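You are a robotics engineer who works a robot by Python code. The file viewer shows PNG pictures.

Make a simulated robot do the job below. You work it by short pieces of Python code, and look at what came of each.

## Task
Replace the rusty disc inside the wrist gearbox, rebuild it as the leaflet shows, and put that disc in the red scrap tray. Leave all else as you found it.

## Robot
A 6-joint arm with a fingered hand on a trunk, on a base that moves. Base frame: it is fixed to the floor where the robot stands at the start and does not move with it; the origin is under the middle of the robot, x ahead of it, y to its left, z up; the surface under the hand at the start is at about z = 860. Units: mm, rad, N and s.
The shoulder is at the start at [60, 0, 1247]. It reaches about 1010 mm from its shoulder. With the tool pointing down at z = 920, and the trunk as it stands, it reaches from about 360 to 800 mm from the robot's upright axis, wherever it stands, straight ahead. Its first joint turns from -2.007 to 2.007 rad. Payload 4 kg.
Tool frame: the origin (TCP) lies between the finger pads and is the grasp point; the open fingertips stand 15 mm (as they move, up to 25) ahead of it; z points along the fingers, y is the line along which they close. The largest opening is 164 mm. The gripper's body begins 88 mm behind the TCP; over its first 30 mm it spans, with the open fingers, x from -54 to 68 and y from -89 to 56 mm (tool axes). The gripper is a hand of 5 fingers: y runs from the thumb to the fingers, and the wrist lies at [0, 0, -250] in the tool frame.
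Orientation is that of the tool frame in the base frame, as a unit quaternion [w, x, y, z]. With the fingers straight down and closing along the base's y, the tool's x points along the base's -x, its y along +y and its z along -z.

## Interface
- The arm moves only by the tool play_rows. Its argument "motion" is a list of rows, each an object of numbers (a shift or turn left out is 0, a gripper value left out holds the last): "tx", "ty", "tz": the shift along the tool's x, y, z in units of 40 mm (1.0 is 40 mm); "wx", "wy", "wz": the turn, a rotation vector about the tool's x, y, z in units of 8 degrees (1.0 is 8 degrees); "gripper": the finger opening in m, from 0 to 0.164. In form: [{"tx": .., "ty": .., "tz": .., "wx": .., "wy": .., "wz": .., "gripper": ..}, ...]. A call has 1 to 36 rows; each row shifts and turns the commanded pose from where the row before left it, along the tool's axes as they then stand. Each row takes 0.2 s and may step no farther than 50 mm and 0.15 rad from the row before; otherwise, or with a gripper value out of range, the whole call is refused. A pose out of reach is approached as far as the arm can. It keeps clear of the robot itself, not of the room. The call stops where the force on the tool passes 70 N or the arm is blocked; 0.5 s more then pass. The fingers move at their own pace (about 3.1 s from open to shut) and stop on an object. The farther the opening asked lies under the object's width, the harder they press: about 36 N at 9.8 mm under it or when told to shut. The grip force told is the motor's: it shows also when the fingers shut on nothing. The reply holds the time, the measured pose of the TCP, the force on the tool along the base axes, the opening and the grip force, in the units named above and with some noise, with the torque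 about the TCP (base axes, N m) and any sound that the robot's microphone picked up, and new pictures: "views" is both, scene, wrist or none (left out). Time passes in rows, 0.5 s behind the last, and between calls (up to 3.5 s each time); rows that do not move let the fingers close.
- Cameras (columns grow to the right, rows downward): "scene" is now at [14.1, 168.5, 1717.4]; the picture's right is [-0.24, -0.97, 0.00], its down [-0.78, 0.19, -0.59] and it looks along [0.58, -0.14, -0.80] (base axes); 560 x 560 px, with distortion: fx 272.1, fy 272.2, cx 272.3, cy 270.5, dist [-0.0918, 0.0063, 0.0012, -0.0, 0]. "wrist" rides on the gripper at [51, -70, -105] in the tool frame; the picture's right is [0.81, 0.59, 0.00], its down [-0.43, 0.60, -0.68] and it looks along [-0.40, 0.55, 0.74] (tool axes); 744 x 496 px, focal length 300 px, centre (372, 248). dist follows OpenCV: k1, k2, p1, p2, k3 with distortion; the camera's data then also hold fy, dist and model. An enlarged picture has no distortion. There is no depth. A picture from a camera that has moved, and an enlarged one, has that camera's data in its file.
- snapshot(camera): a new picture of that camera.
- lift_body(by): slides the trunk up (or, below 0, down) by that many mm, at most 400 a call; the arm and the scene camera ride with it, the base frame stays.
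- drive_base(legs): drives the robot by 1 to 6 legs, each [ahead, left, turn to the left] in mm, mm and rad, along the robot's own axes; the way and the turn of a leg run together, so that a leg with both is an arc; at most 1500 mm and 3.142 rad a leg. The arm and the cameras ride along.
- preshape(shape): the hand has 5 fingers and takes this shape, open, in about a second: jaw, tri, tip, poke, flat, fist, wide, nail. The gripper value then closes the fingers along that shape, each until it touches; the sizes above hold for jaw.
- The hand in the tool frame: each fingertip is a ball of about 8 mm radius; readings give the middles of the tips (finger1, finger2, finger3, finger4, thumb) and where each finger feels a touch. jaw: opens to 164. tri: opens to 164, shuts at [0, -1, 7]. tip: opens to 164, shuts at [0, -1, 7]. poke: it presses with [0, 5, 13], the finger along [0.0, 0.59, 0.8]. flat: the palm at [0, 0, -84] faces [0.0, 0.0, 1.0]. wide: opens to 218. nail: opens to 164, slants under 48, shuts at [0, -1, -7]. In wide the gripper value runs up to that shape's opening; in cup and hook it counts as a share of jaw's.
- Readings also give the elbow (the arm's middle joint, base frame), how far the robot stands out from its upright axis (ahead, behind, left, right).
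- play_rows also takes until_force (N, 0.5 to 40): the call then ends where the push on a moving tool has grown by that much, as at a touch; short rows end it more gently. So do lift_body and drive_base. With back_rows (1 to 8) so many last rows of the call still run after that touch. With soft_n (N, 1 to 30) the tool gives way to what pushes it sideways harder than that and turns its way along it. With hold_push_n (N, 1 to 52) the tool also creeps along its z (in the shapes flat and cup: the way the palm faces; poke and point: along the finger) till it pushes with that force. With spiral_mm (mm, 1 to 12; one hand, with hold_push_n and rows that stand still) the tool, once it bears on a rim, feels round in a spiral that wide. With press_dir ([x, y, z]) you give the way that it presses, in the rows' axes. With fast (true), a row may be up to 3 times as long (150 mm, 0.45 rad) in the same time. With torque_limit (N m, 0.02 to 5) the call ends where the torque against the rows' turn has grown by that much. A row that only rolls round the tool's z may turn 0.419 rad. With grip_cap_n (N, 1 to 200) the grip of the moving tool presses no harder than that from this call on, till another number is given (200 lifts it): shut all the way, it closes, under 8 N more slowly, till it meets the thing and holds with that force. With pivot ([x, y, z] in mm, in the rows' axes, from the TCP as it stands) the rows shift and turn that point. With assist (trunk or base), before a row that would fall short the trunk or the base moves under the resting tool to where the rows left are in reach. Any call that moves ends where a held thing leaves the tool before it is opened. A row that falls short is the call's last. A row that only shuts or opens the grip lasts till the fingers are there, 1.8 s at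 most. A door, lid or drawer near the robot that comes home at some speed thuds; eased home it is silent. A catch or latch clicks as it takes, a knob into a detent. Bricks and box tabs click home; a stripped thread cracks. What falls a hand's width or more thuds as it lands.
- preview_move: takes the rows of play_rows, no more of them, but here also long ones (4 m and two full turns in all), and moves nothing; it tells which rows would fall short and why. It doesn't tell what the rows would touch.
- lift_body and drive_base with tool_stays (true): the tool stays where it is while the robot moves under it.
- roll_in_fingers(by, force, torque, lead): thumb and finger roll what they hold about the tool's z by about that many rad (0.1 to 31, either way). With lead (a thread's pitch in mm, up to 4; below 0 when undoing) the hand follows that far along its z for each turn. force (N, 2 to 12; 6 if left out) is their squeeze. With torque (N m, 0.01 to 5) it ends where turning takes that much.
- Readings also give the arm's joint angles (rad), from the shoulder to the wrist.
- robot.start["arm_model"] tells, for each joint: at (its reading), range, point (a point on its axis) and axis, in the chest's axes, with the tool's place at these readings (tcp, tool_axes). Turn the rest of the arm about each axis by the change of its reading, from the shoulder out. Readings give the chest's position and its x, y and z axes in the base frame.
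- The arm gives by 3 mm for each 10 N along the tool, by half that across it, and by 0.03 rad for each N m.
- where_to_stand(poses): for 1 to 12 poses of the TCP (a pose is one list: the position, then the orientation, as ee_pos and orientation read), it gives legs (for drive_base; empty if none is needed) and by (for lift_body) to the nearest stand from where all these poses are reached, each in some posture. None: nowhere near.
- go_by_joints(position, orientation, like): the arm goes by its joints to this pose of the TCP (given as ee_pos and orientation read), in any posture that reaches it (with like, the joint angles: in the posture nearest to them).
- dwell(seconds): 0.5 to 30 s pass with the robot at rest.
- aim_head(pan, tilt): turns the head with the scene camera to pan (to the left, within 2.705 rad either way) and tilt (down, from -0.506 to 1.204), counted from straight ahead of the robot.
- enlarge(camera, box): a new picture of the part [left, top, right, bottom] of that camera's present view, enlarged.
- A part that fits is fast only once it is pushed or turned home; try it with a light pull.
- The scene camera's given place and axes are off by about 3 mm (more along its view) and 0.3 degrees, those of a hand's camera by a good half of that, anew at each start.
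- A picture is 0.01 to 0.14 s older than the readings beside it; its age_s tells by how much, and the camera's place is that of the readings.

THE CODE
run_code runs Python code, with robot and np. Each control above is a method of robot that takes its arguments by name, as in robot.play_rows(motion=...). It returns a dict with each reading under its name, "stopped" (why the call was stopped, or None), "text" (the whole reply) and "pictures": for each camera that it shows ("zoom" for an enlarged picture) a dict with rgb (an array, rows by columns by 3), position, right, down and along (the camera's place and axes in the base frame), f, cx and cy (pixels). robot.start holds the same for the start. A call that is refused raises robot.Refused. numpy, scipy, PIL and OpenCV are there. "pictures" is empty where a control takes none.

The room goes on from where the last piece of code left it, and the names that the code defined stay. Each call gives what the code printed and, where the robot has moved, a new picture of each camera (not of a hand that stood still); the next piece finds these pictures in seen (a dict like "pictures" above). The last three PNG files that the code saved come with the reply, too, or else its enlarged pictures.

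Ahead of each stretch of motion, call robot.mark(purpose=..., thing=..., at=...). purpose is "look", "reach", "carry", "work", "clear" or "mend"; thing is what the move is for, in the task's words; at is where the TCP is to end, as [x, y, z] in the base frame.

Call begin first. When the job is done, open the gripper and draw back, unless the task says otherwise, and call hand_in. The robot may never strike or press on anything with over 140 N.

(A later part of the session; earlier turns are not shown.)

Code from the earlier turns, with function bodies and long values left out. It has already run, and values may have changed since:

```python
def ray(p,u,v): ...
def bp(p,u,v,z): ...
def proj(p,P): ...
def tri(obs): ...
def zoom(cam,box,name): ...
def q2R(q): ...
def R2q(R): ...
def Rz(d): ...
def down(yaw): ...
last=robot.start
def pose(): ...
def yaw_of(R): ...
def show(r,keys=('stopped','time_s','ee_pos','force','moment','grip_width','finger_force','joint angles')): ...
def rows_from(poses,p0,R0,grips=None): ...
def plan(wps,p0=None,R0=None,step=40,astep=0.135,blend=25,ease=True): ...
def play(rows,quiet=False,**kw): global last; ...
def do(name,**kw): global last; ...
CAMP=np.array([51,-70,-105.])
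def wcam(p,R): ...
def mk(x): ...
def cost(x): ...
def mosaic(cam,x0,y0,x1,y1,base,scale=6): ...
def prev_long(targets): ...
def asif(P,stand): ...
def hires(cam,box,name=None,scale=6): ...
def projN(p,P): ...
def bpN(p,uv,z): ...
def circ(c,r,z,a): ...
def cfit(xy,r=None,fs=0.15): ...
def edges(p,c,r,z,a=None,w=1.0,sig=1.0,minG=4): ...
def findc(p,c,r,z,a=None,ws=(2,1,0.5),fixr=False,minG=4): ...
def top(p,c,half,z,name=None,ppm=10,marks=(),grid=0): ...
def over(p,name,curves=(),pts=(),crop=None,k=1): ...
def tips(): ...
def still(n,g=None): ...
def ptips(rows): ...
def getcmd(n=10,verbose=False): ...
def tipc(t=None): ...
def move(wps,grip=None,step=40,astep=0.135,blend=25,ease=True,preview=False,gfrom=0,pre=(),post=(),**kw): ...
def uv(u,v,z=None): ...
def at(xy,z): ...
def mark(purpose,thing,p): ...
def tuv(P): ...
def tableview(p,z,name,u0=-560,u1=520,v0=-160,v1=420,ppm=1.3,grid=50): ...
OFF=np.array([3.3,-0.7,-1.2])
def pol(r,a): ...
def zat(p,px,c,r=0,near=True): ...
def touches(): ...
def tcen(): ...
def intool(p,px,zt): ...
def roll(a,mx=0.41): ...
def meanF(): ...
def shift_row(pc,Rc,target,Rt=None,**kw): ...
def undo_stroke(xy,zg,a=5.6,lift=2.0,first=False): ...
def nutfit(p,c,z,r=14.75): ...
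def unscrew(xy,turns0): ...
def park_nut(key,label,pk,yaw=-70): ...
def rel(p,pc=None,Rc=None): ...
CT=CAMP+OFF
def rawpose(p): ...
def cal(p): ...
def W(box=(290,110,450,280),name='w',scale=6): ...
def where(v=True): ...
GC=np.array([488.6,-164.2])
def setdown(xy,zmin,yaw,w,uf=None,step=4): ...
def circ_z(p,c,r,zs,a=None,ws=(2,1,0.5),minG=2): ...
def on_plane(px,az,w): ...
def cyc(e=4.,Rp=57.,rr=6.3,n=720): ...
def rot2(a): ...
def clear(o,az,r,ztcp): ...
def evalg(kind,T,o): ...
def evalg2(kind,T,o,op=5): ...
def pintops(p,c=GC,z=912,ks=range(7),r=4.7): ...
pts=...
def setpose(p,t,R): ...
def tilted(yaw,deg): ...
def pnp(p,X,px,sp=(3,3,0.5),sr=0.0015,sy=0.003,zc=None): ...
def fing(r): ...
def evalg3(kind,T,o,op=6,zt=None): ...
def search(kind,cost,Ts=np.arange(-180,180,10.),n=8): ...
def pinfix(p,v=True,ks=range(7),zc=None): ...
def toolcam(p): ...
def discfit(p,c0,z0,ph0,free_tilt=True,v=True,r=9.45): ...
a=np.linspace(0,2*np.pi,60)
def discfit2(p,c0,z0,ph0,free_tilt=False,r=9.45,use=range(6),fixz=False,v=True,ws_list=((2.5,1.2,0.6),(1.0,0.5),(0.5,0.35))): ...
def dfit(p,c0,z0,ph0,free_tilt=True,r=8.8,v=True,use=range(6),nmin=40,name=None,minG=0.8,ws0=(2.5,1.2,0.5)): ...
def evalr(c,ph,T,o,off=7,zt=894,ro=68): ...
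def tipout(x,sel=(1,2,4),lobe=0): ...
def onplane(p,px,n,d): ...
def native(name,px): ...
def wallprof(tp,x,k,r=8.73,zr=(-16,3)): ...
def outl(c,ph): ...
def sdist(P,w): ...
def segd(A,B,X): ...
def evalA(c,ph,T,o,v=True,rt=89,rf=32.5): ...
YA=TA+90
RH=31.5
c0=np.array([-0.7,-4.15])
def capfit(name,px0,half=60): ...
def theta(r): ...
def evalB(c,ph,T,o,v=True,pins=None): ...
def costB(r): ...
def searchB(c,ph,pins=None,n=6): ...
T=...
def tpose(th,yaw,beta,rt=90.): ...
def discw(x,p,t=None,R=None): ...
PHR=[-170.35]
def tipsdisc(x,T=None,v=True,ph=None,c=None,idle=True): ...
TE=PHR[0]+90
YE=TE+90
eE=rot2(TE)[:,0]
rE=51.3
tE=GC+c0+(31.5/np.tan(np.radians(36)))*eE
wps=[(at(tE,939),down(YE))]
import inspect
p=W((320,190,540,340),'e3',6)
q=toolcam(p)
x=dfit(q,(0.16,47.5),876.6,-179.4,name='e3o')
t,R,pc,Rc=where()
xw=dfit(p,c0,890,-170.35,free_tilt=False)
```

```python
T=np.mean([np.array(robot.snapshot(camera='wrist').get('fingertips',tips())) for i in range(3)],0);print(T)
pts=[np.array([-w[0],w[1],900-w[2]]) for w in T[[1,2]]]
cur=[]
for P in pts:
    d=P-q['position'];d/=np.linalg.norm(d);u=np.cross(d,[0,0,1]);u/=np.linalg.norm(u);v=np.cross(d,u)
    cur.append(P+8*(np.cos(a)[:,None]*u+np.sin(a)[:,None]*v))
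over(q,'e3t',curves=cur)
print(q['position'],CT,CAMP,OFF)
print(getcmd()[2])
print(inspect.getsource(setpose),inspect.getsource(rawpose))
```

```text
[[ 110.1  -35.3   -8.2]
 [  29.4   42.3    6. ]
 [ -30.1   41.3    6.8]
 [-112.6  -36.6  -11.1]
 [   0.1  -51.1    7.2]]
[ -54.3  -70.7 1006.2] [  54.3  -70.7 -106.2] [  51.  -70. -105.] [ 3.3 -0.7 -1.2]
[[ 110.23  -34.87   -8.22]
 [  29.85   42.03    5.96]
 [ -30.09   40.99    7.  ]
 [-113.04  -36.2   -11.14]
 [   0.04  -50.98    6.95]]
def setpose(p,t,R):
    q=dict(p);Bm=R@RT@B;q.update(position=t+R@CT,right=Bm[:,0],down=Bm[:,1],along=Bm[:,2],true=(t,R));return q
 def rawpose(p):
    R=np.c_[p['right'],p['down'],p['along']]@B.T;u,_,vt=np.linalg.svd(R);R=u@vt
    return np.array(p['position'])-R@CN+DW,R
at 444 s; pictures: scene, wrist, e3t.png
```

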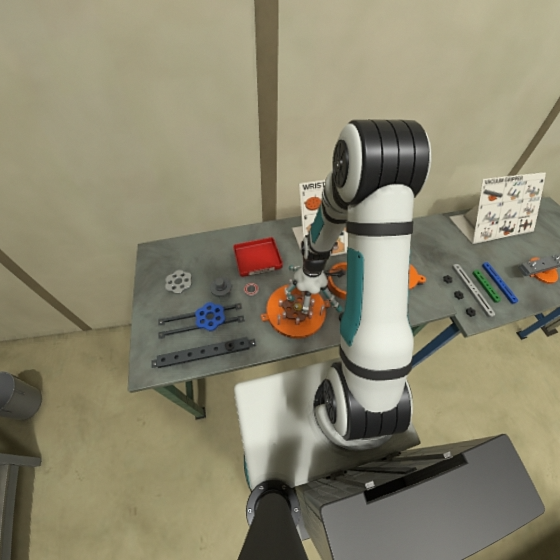

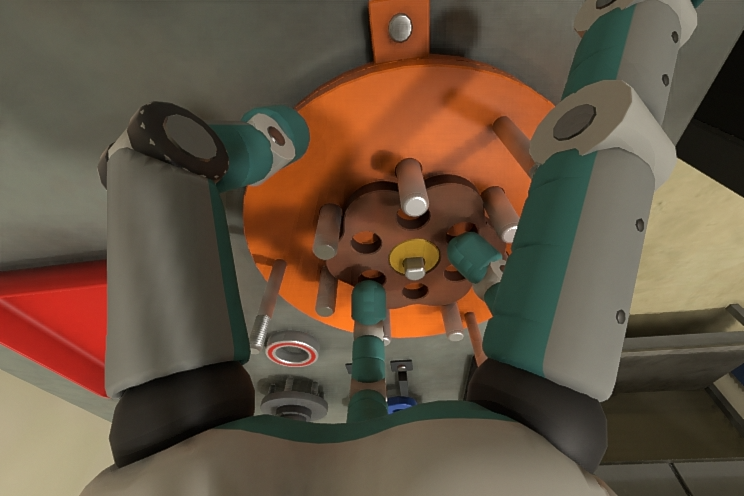

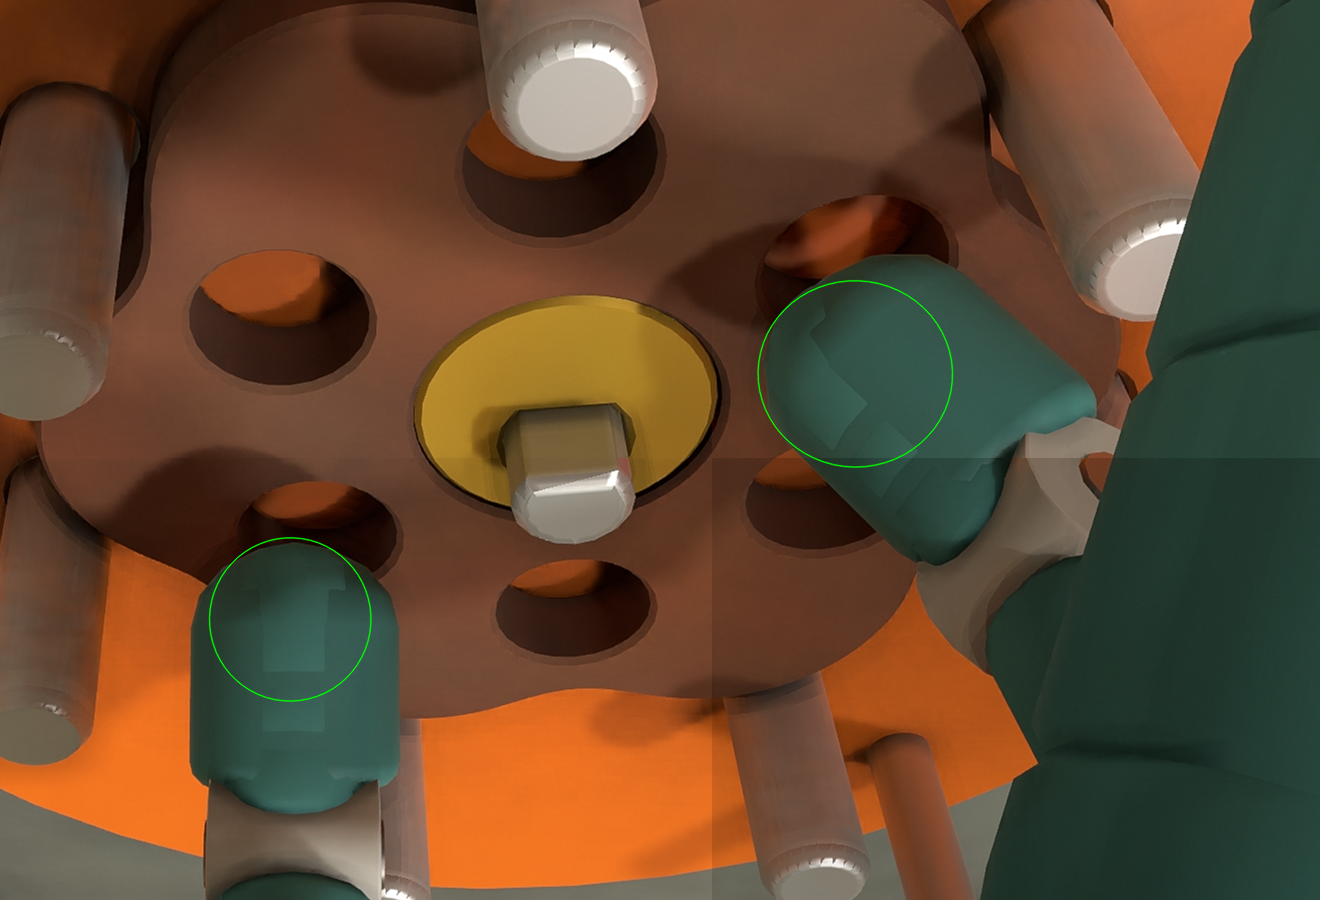

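```python
pc,Rc,_=getcmd()
ey=Rc[:,1];ex=Rc[:,0]
tE2=pc[:2]+3.0*ey[:2]
mark('reach','rusty disc',at(tE2,897))
move([(at(tE2,907.5),down(YE)),(at(tE2,895.5),down(YE))],step=3,blend=2,until_force=2.5)
print(touches(),tips())
t,R,pc,Rc=where()
p=W((320,190,540,340),'e4',6);q=toolcam(p)
try:
    x=dfit(q,(0.14,44.5),876.7+912-pc[2],-179.4,nmin=35)
    tipsdisc(x)
except Exception as e: print(e)
```

```text
{'stopped': "stopped in row 7: the force on the tool changed by as much as was asked; the commanded pose now lies on the row's line, as far along as the tool got", 'time_s': 445.6, 'ee_pos': [494.2, -208.8, 898.5], 'force': [1.0, -0.9, 1.3], 'moment': [0.05, 0.04, -0.02], 'grip_width': 86.3, 'finger_force': 0.1, 'joint angles': [0.15, 0.585, 0.0, 2.232, 0.007, 0.326, -2.227]} yaw 9.8 zaxis [  -0.     0.2 -100. ]
   > touch: [-, [33.1, 48.1, 6.7], [-24.9, 40.5, 7.5], -, -]
   > joints allow a turn about the tool's z of: [5.236, -0.698]
   > stops so far: 2, the hardest at 105 N
   > stopped in row 7: the force on the tool changed by as much as was asked; the commanded pose now lies on the row's line, as far along as the tool got
[None, [33.1, 48.1, 6.7], [-24.9, 40.5, 7.5], None, None] [[ 110.1  -35.3   -8.2]
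 [  29.8   41.4    6.2]
 [ -30.3   42.6    7.2]
 [-112.6  -36.6  -11.1]
 [   0.1  -51.1    7.2]]
true [ 494.12 -208.24  899.44] yaw 9.64 tilt [0.01 0.24] | cmd [ 494.54 -208.11  897.6 ] yaw 9.62 | true-cmd [-0.42 -0.13  1.84]
disc [   0.74   43.53  892.03 -179.39   -0.28   -0.44    8.66] n [(0, 38), (1, 55), (2, 72), (3, 42), (4, 72), (5, 63)] med 0.034
th (13.3,-97.7) h 9.8 gap 39.9 pin 46.3 r 51.1 z 7.2
f2 (-30.5,-11.1) h 11.2 gap -16.2 pin 18.4 r 51.0 z 6.2 | touch h 10.7 gap -13.4
f3 (28.6,-0.4) h 9.9 gap -17.2 pin 22.4 r 52.3 z 7.2 | touch h 9.6 gap -22.7
f1 (-97.7,-99.4) h 25.7 gap 81.4 pin 85.2 r 115.6 z -8.2
f4 (122.5,-65.7) h 27.6 gap 83.2 pin 82.7 r 118.4 z -11.1
TCP [  5.45 -47.27  17.12]
at 446 s; pictures: scene, wrist, e4.png
```

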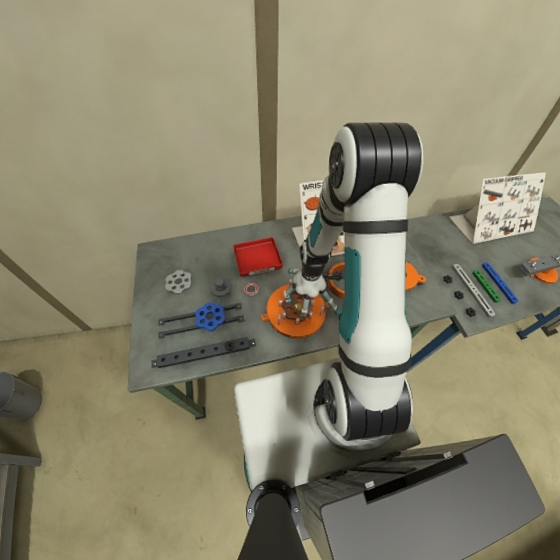

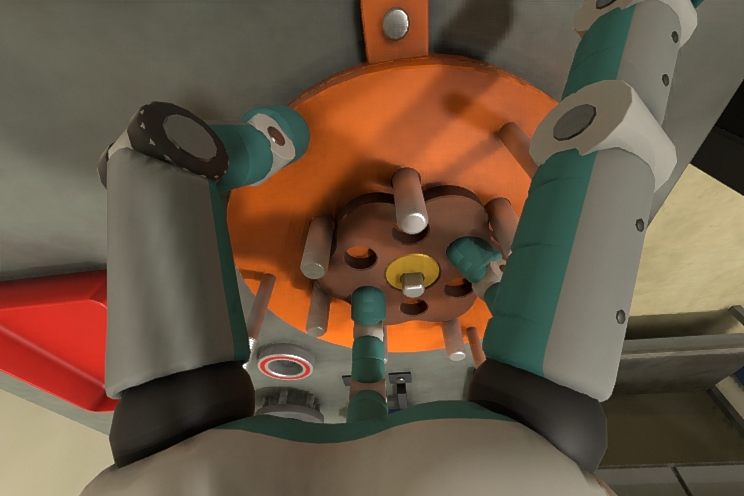

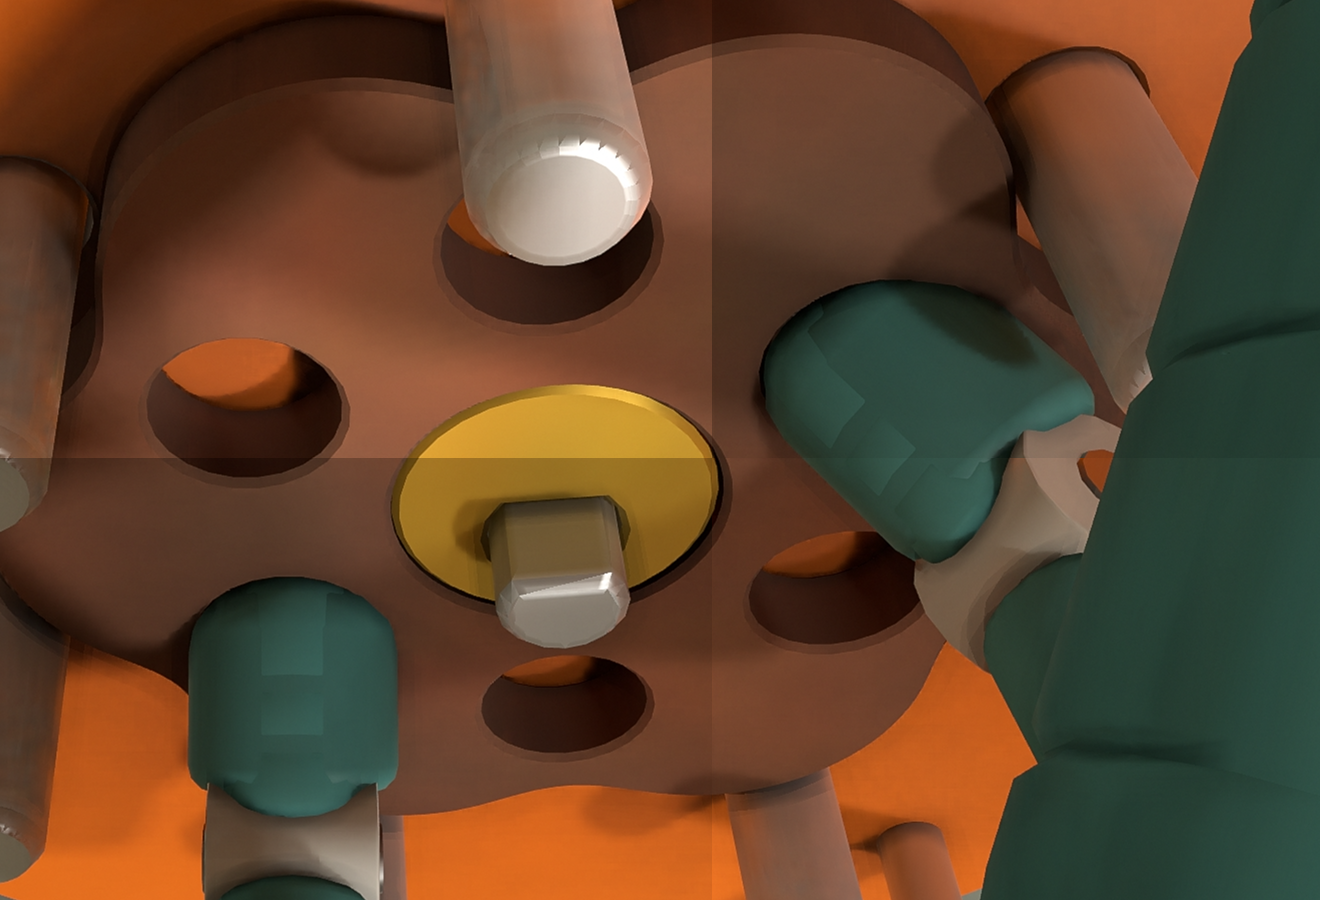

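```python
play([{'ty':-2/40,'tz':0.7/40,'gripper':0.091},{'ty':-2/40,'tz':0.3/40,'gripper':0.096},{'ty':-0.5/40,'gripper':0.104},{},{},{}])
print(touches(),tips(),meanF())
t,R,pc,Rc=where()
p=W((320,190,540,340),'e5',6);q=toolcam(p)
try:
    x=dfit(q,(0.7,47.5),893,-179.4,nmin=35)
    tipsdisc(x)
except Exception as e: print(e)
```

```text
{'stopped': None, 'time_s': 447.9, 'ee_pos': [496.2, -214.8, 898.1], 'force': [0.4, -4.0, 4.4], 'moment': [0.13, -0.03, 0.04], 'grip_width': 101.5, 'finger_force': 0.1, 'joint angles': [0.162, 0.59, 0.0, 2.22, 0.017, 0.33, -2.251]} yaw 9.6 zaxis [   0.2    0.4 -100. ]
   > mean force: [0.36, -4.24, 2.35]
   > touch: [-, [39.0, 51.3, 9.3], [-39.1, 52.8, 9.3], -, -]
   > joints allow a turn about the tool's z of: [5.236, -0.698]
   > stops so far: 2, the hardest at 105 N
[None, [39.0, 51.3, 9.3], [-39.1, 52.8, 9.3], None, None] [[ 110.1  -35.3   -8.2]
 [  32.3   48.2    7.3]
 [ -31.2   47.3    7.2]
 [-112.6  -36.6  -11.1]
 [   0.6  -60.     7.2]] [ 0.36 -4.24  2.35]
true [ 495.92 -213.94  898.51] yaw 9.78 tilt [0.38 0.53] | cmd [ 495.48 -212.59  896.76] yaw 9.66 | true-cmd [ 0.44 -1.35  1.75]
disc [   0.21   50.24  892.02 -179.55   -0.4    -0.02    8.66] n [(0, 39), (1, 55), (2, 72), (3, 37), (4, 70), (5, 71)] med 0.030
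th (16.1,-113.1) h 9.6 gap 55.6 pin 60.4 r 60.0 z 7.2
f2 (-32.5,-11.4) h 9.9 gap -14.2 pin 16.4 r 58.0 z 7.3 | touch h 8.0 gap -7.5
f3 (30.4,-2.1) h 10.0 gap -15.9 pin 20.4 r 56.7 z 7.2 | touch h 8.0 gap -7.9
f1 (-95.9,-106.3) h 25.1 gap 85.3 pin 87.3 r 115.6 z -8.2
f4 (124.1,-72.0) h 28.0 gap 87.8 pin 88.2 r 118.4 z -11.1
TCP [  7.13 -53.81  17.05]
at 448 s; pictures: scene, wrist, e5.png
```

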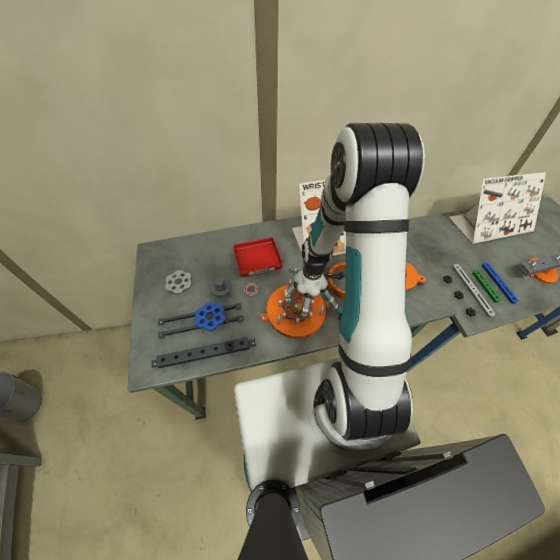

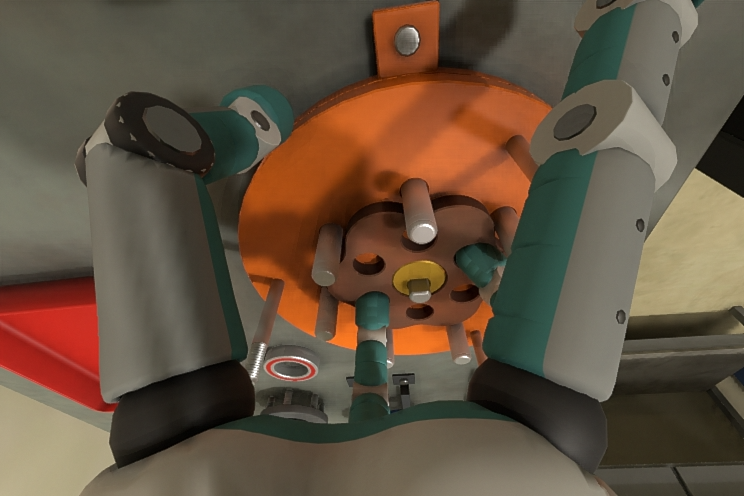

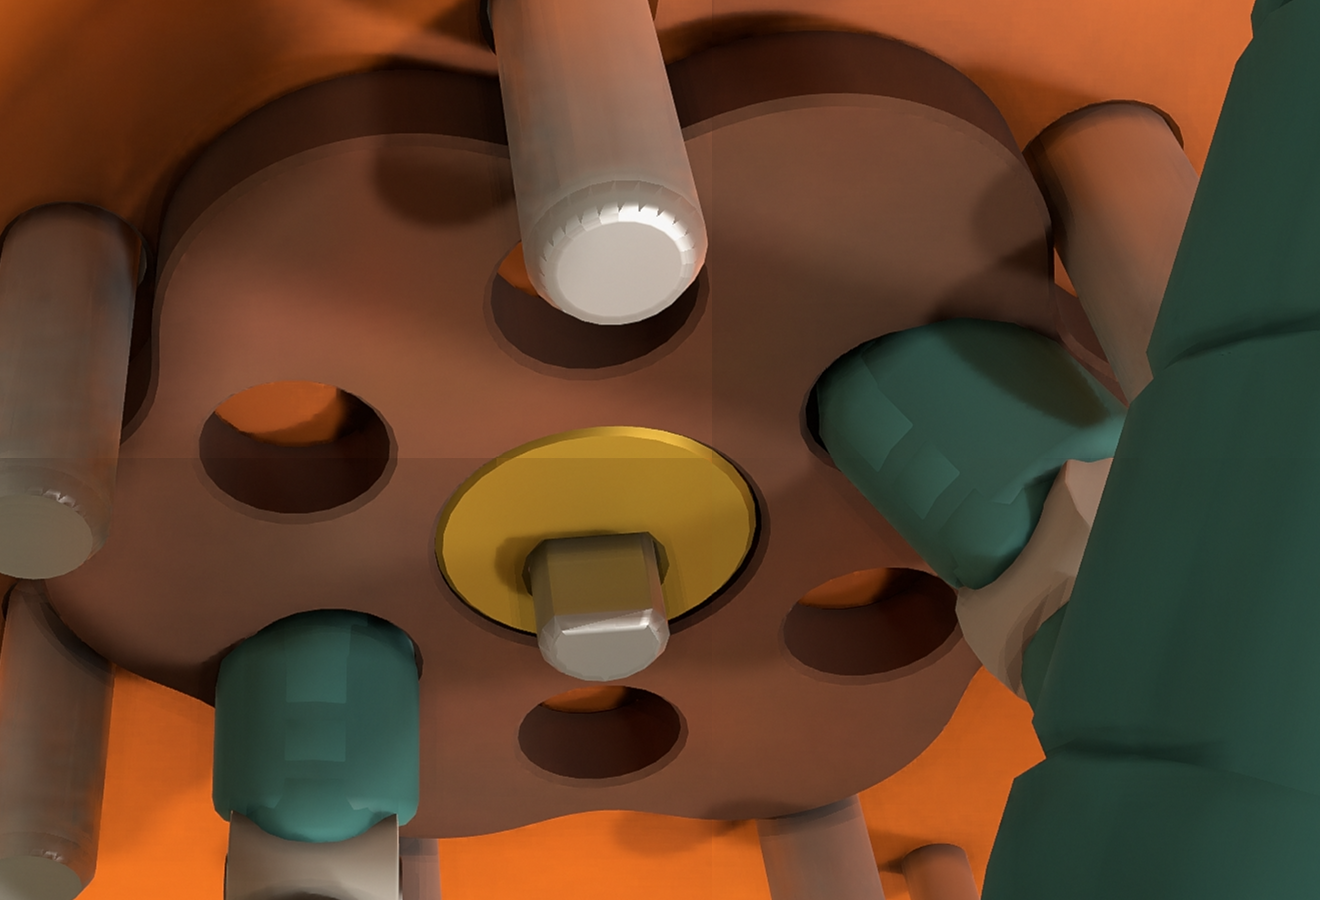

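```python
def rep(name=None,c=(0.3,52),z=892.0,ph=-179.5,box=(320,190,560,360)):
    global x,q
    F=meanF();pc,Rc,T=getcmd()
    print('F tool',Rc.T@F,'Fz',F[2],'cmd',pc,'touch',touches());print(T)
    if name:
        q=toolcam(W(box,name,6))
        try: x=dfit(q,c,z,ph,nmin=35)
        except Exception as e: print(e)
play([{'ty':-2.5/40,'gripper':0.110},{'ty':-2.5/40,'gripper':0.116},{},{},{},{}])
rep('e6',c=(0.3,54.5))
```

```text
{'stopped': None, 'time_s': 449.6, 'ee_pos': [496.5, -218.9, 897.1], 'force': [1.0, -4.9, 3.3], 'moment': [0.08, 0.06, 0.08], 'grip_width': 111.8, 'finger_force': 0.1, 'joint angles': [0.171, 0.595, 0.0, 2.208, 0.009, 0.339, -2.251]} yaw 9.9 zaxis [  -0.2   -0.  -100. ]
   > mean force: [0.18, -4.02, 2.62]
   > touch: [-, [40.0, 57.0, 7.9], [-38.9, 56.4, 8.7], -, -]
   > joints allow a turn about the tool's z of: [5.236, -0.698]
   > stops so far: 2, the hardest at 105 N
F tool [ 0.49 -3.99 -2.62] Fz 2.62 cmd [ 496.31 -217.79  896.59] touch [None, [40.0, 57.0, 7.9], [-38.9, 56.4, 8.7], None, None]
[[ 109.92  -35.78   -8.21]
 [  33.02   54.26    6.84]
 [ -32.9    54.22    6.83]
 [-112.89  -35.83  -10.96]
 [   0.13  -65.69    6.78]]
disc [   0.03   55.89  892.36 -179.67   -0.25   -0.28    8.65] n [(0, 39), (1, 58), (2, 72), (3, 49), (4, 70), (5, 71)] med 0.035
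at 450 s; pictures: scene, wrist, e6.png
```

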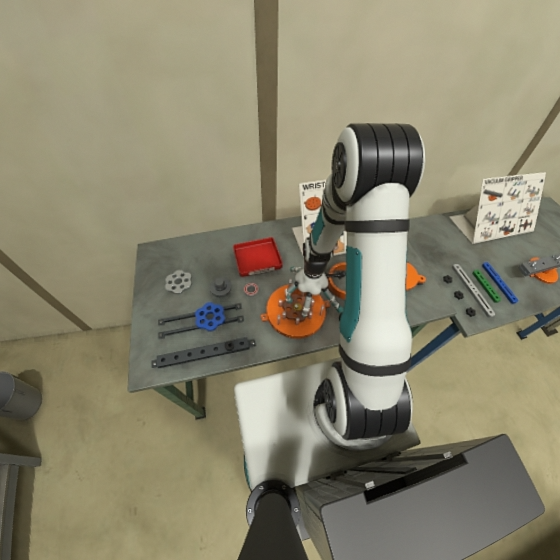

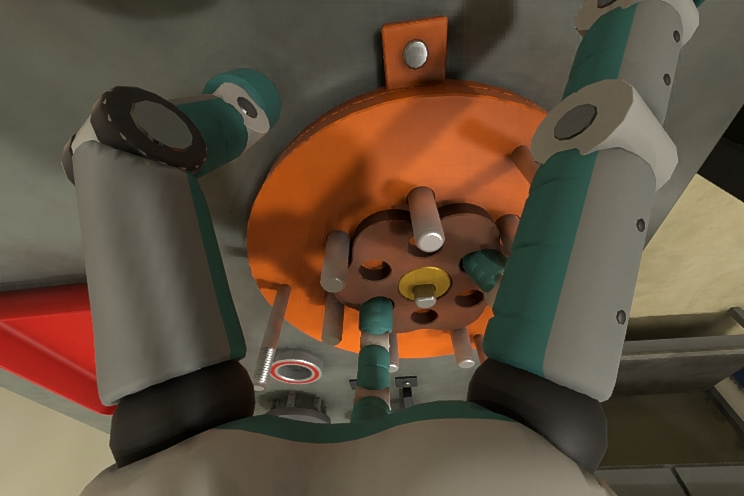

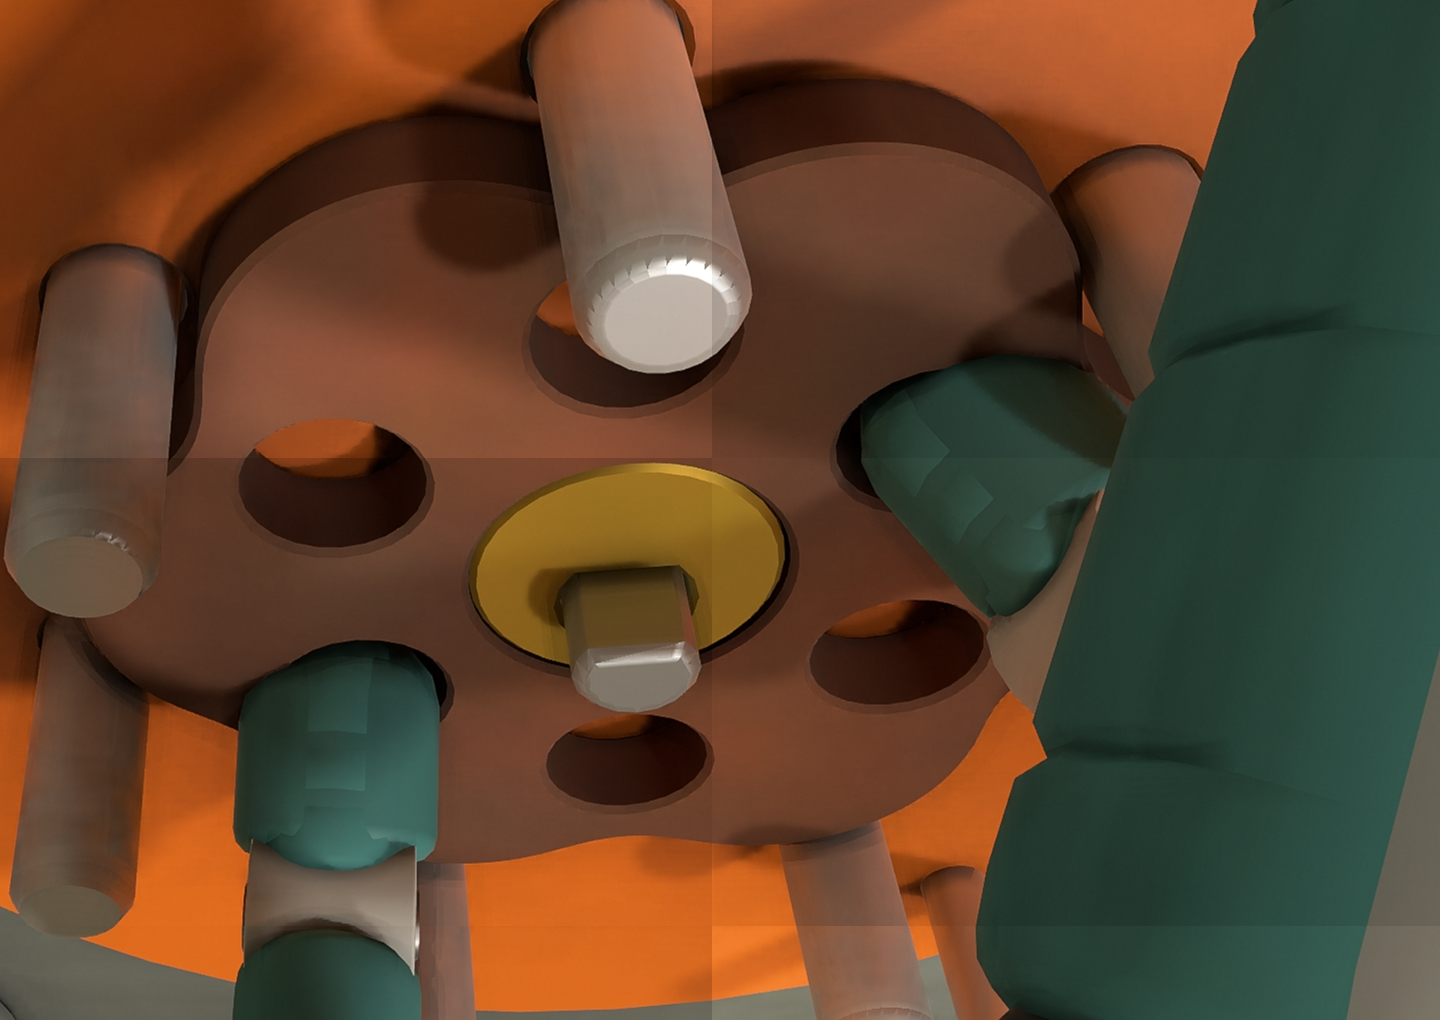

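```python
play([{'ty':-2.5/40,'tz':-0.7/40},{},{},{},{}])
rep('e7',c=(0.0,58.5))
print(last['moment'])
```

```text
{'stopped': None, 'time_s': 451.1, 'ee_pos': [496.2, -220.5, 899.2], 'force': [1.7, -1.9, 2.0], 'moment': [0.1, -0.05, -0.08], 'grip_width': 113.2, 'finger_force': 0.1, 'joint angles': [0.176, 0.597, 0.0, 2.206, 0.016, 0.339, -2.262]} yaw 9.6 zaxis [   0.1    0.6 -100. ]
   > mean force: [1.16, -1.68, 2.02]
   > touch: [-, [39.2, 57.8, 8.8], [-40.4, 57.0, 8.6], -, -]
   > joints allow a turn about the tool's z of: [5.236, -0.698]
   > stops so far: 2, the hardest at 105 N
F tool [-0.86 -1.85 -2.02] Fz 2.02 cmd [ 496.37 -220.06  897.45] touch [None, [39.2, 57.8, 8.8], [-40.4, 57.0, 8.6], None, None]
[[ 109.95  -36.04   -8.99]
 [  32.98   54.94    7.  ]
 [ -34.07   54.13    6.97]
 [-113.01  -35.91  -11.01]
 [  -0.03  -66.      6.88]]
disc [   0.47   56.9   892.34 -179.66   -0.47   -0.32    8.65] n [(0, 42), (1, 55), (2, 72), (3, 45), (4, 71), (5, 72)] med 0.034
[0.1, -0.05, -0.08]
at 451 s; pictures: scene, wrist, e7.png
```

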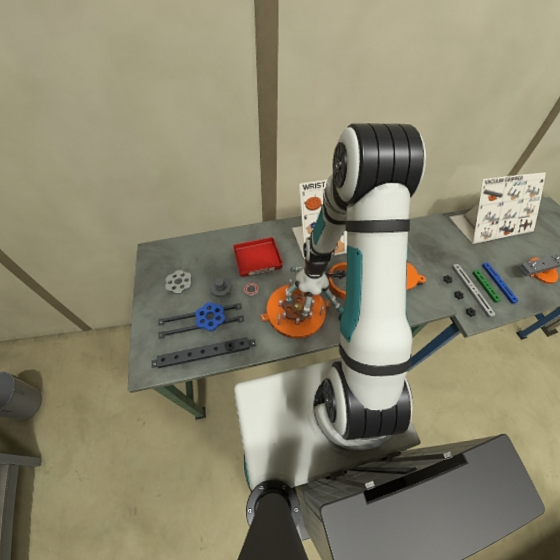

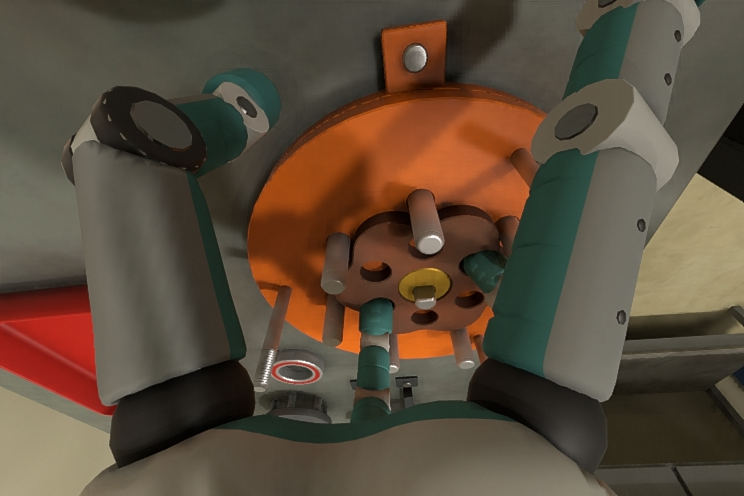

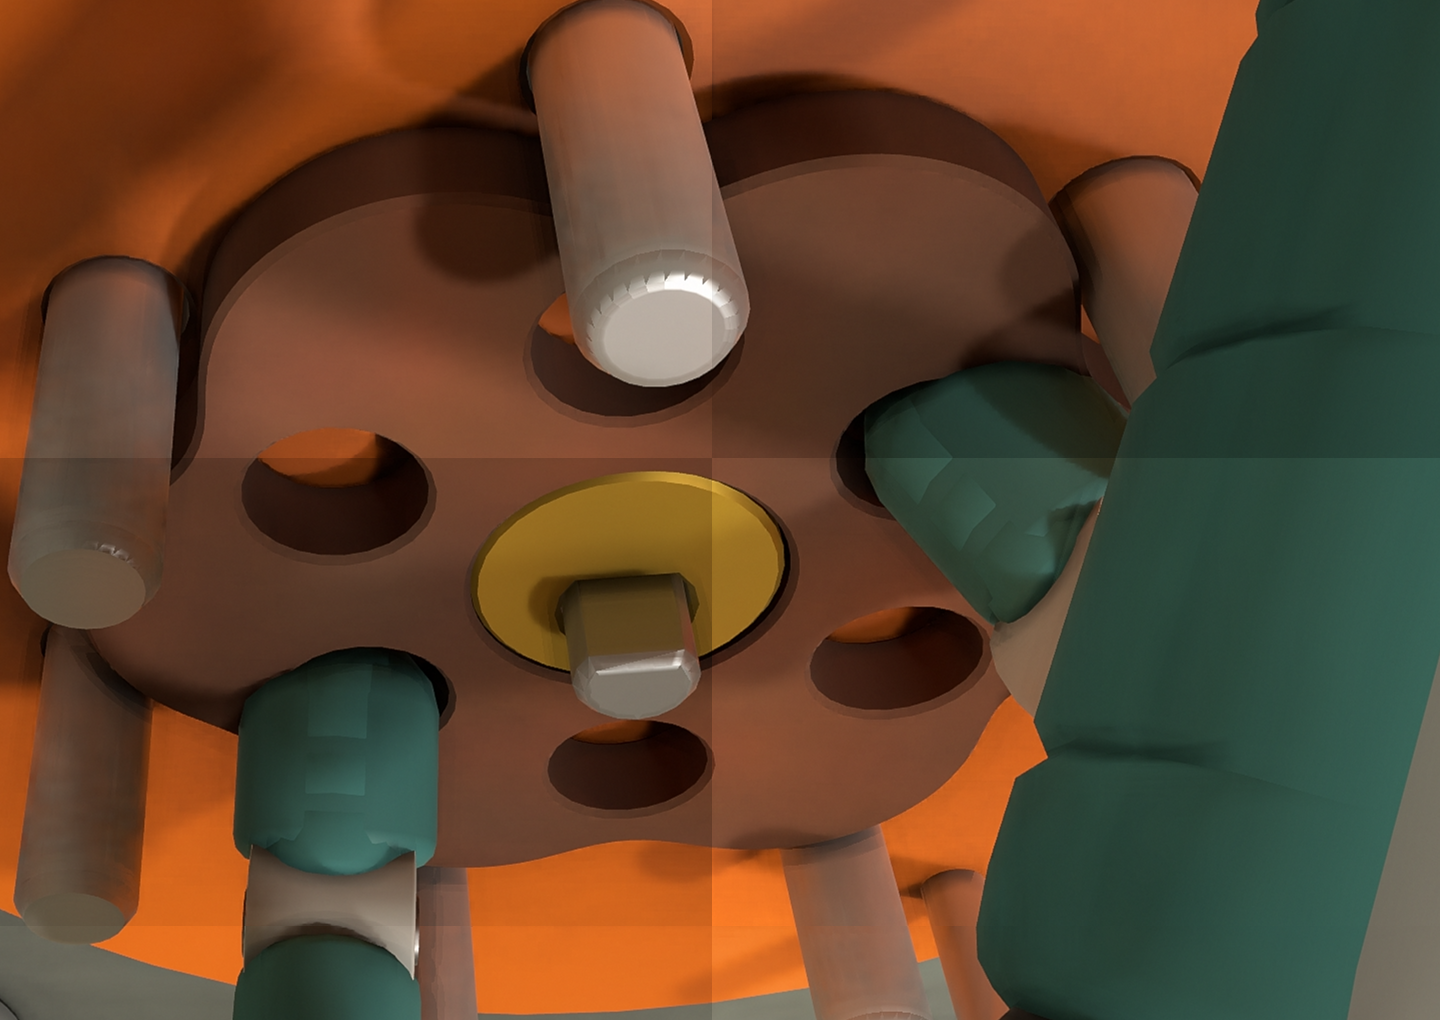

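```python
mark('carry','rusty disc',at(pc[:2],945))
play([{'ty':-3.8/40,'gripper':0.122},{'ty':-3.4/40,'gripper':0.128},{},{},{}])
rep()
F=meanF();pc,Rc,_=getcmd();fy=(Rc.T@F)[1];fx=(Rc.T@F)[0]
play([{'ty':np.clip(fy*0.7,-2,2)/40,'tz':-1.5/40},{'tz':-2/40},{'tz':-2/40},{},{},{},{}])
rep('e8',c=(0.3,63.5),z=891.5,box=(320,190,560,370))
```

```text
{'stopped': None, 'time_s': 452.6, 'ee_pos': [498.9, -228.8, 898.7], 'force': [1.7, -4.7, 1.5], 'moment': [0.07, 0.01, -0.01], 'grip_width': 126.7, 'finger_force': 0.0, 'joint angles': [0.188, 0.602, 0.0, 2.192, 0.007, 0.346, -2.267]} yaw 9.6 zaxis [  -0.     0.2 -100. ]
   > mean force: [1.35, -3.08, 1.0]
   > touch: [-, [40.4, 64.8, 7.8], [-40.0, 66.5, 8.9], -, -]
   > joints allow a turn about the tool's z of: [5.236, -0.698]
   > stops so far: 2, the hardest at 105 N
F tool [-0.81 -3.26 -1.  ] Fz 1.0 cmd [ 497.81 -227.19  897.25] touch [None, [40.4, 64.8, 7.8], [-40.0, 66.5, 8.9], None, None]
[[ 110.99  -35.98   -9.06]
 [  33.83   63.05    6.83]
 [ -34.85   62.01    6.91]
 [-112.81  -36.1   -11.31]
 [   0.17  -71.85    7.01]]
{'stopped': None, 'time_s': 454.2, 'ee_pos': [498.6, -229.4, 901.6], 'force': [1.3, -2.8, -4.9], 'moment': [-0.3, -0.07, -0.07], 'grip_width': 128.7, 'finger_force': 0.1, 'joint angles': [0.188, 0.59, 0.0, 2.199, -0.017, 0.344, -2.243]} yaw 9.6 zaxis [   0.3   -0.8 -100. ]
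   > mean force: [1.6, -2.95, -4.73]
   > touch: [-, [38.7, 67.2, 7.8], [-39.6, 67.1, 8.7], -, -]
   > joints allow a turn about the tool's z of: [5.236, -0.698]
   > stops so far: 2, the hardest at 105 N
F tool [-1.08 -3.17  4.73] Fz -4.73 cmd [ 498.11 -229.19  903.03] touch [None, [38.7, 67.2, 7.8], [-39.6, 67.1, 8.7], None, None]
[[ 111.08  -36.01   -8.97]
 [  33.81   64.04    5.91]
 [ -35.02   64.17    6.14]
 [-113.    -36.    -10.82]
 [   0.06  -71.77    7.13]]
need at least one array to concatenate
at 454 s; pictures: scene, wrist, e8.png
```

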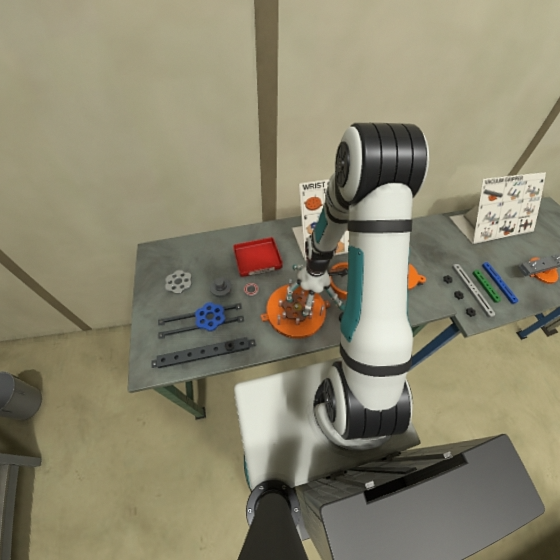

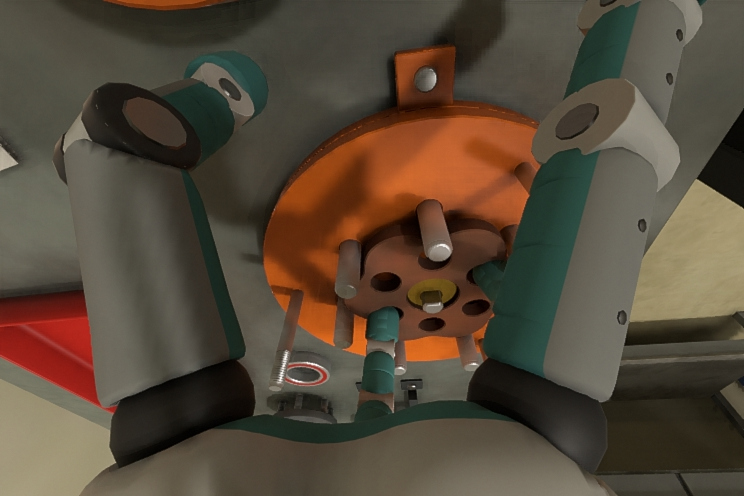

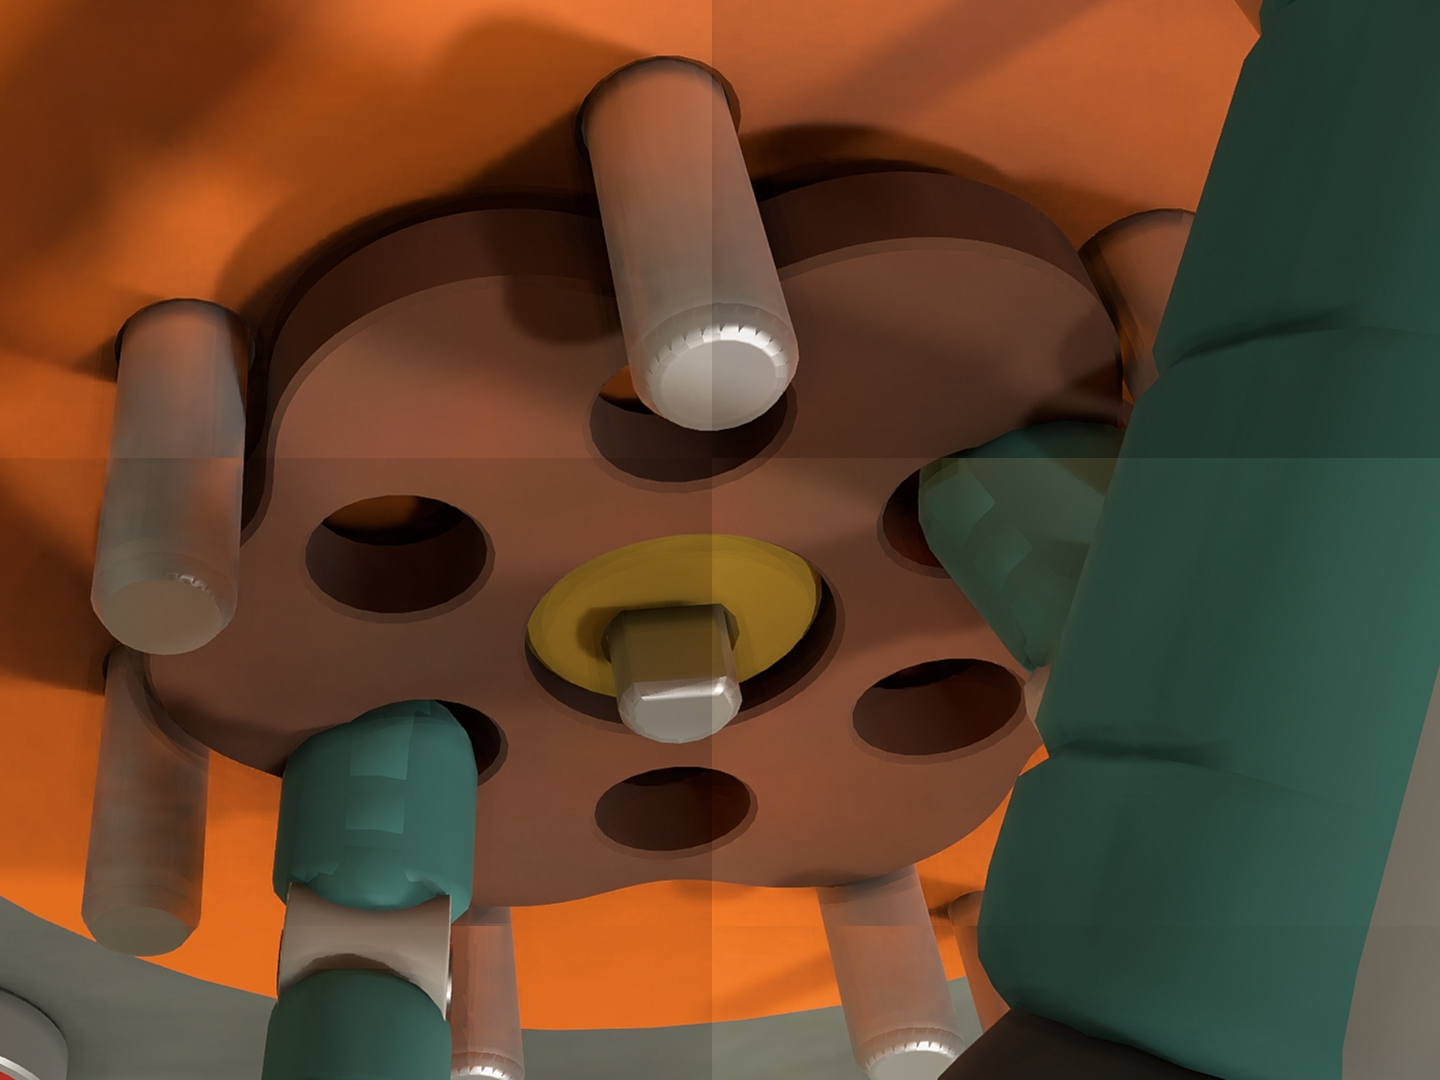

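```python
def dsearch(q,c,z,ph,rng_=((-1.5,0,1.5),(-3,-1.5,0,1.5,3),(-3,-1.5,0,1.5)),**kw):
    best=None
    for dx in rng_[0]:
      for dy in rng_[1]:
        for dz in rng_[2]:
            n=0
            for k in range(6):
                cc=np.r_[np.array(c)+[dx,dy]+rot2(ph+60*k)@[RH,0],z+dz]
                try:
                    xx,uvv,qq=findc(q,cc,8.67,cc[2],a=np.arange(0,360,10.),ws=(1.2,0.5),minG=0.8)
                    if 8.2<xx[2]<9.2 and np.linalg.norm(xx[:2]-cc[:2])<1.5: n+=qq[0]
                except Exception: pass
            if best is None or n>best[0]: best=(n,dx,dy,dz)
    n,dx,dy,dz=best
    return dfit(q,(c[0]+dx,c[1]+dy),z+dz,ph,nmin=30,**kw)
x=dsearch(q,(0.5,66),891,-179.6,name='e8o')
```

```text
disc [   0.4    66.86  892.76 -179.54   -1.04   -0.58    8.64] n [(0, 44), (1, 59), (2, 72), (3, 44), (4, 63), (5, 69)] med 0.032
at 454 s; pictures: e8o.png
```

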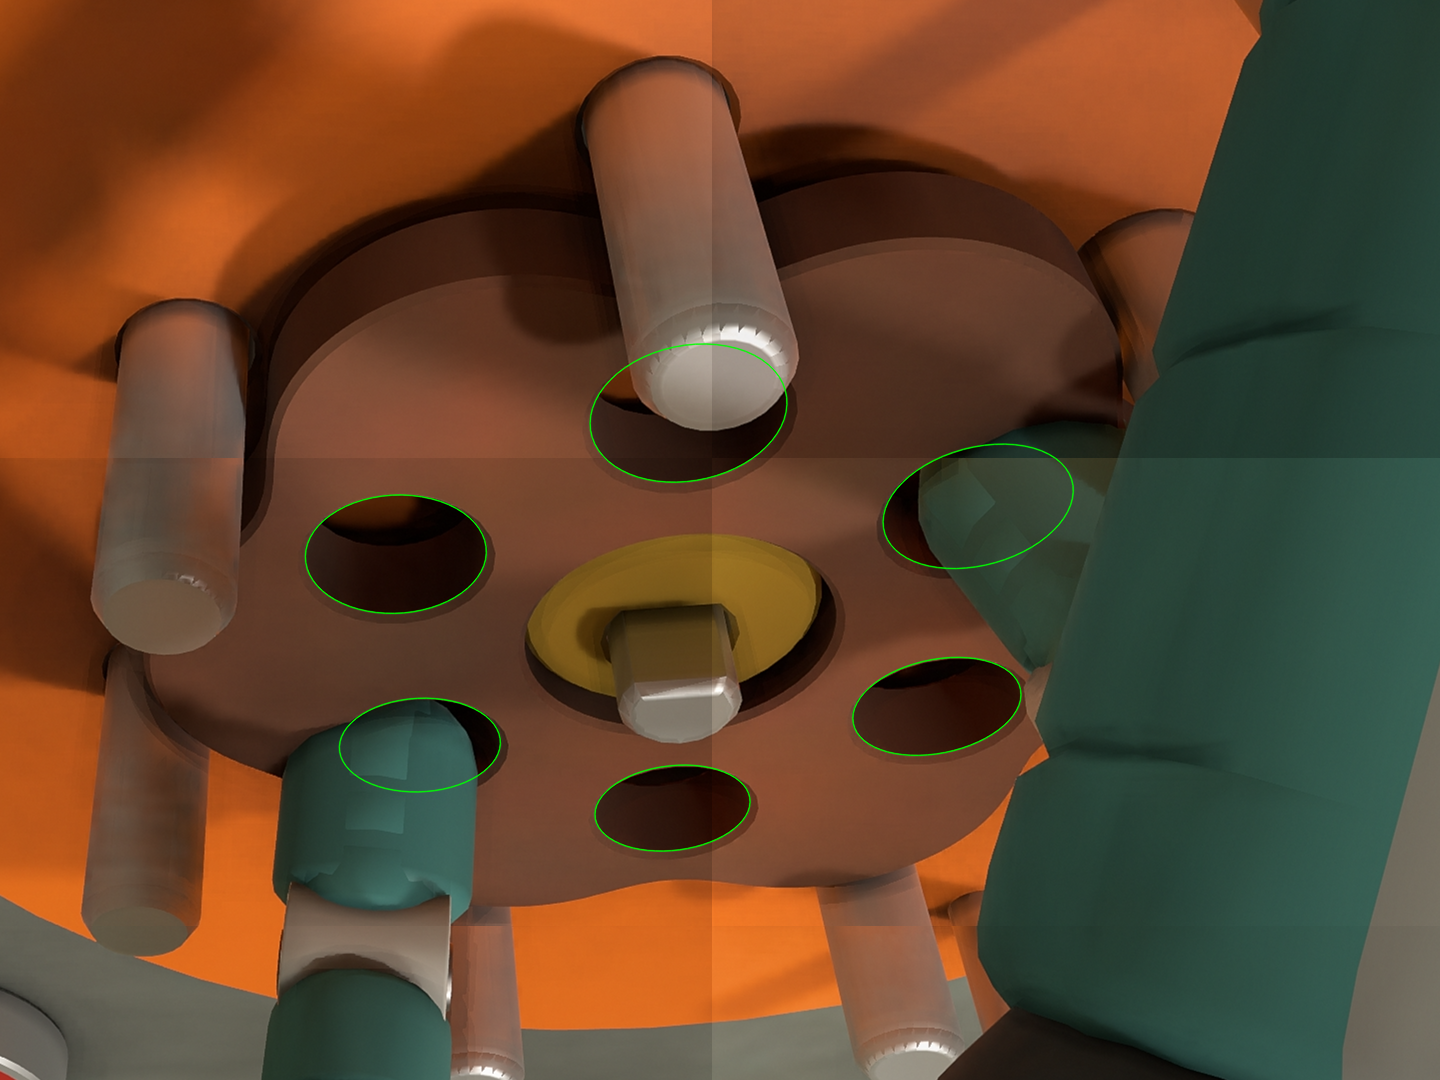

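```python
play([{'ty':-1.5/40,'tx':-0.5/40,'tz':-0.5/40},{'ty':-0.8/40,'tz':-2.5/40},{'tz':-3/40},{'tz':-2/40},{},{},{}],until_force=4)
rep('e9',c=(0.4,67.5),z=892.7,box=(320,190,560,370))
print(last['moment'])
```

```text
{'stopped': None, 'time_s': 456.1, 'ee_pos': [498.9, -231.5, 910.8], 'force': [0.5, 0.6, -4.6], 'moment': [-0.29, -0.06, -0.04], 'grip_width': 130.1, 'finger_force': 0.2, 'joint angles': [0.19, 0.569, 0.0, 2.199, -0.014, 0.367, -2.25]} yaw 9.6 zaxis [   0.1   -0.6 -100. ]
   > mean force: [0.26, -0.45, -4.47]
   > touch: [-, [41.5, 69.3, 6.8], [-37.6, 68.3, 7.4], -, -]
   > joints allow a turn about the tool's z of: [5.236, -0.698]
   > stops so far: 2, the hardest at 105 N
F tool [-0.18 -0.49  4.47] Fz -4.47 cmd [ 498.99 -231.3   910.83] touch [None, [41.5, 69.3, 6.8], [-37.6, 68.3, 7.4], None, None]
[[ 110.93  -35.98   -9.25]
 [  36.08   66.02    6.08]
 [ -33.92   66.03    6.01]
 [-112.99  -35.93  -11.01]
 [   0.15  -72.06    7.  ]]
disc [  -1.26   69.13  893.53 -179.52   -0.69   -0.07    8.65] n [(0, 46), (1, 70), (2, 72), (3, 44), (4, 68), (5, 66)] med 0.041
[-0.29, -0.06, -0.04]
at 456 s; pictures: scene, wrist, e9.png
```

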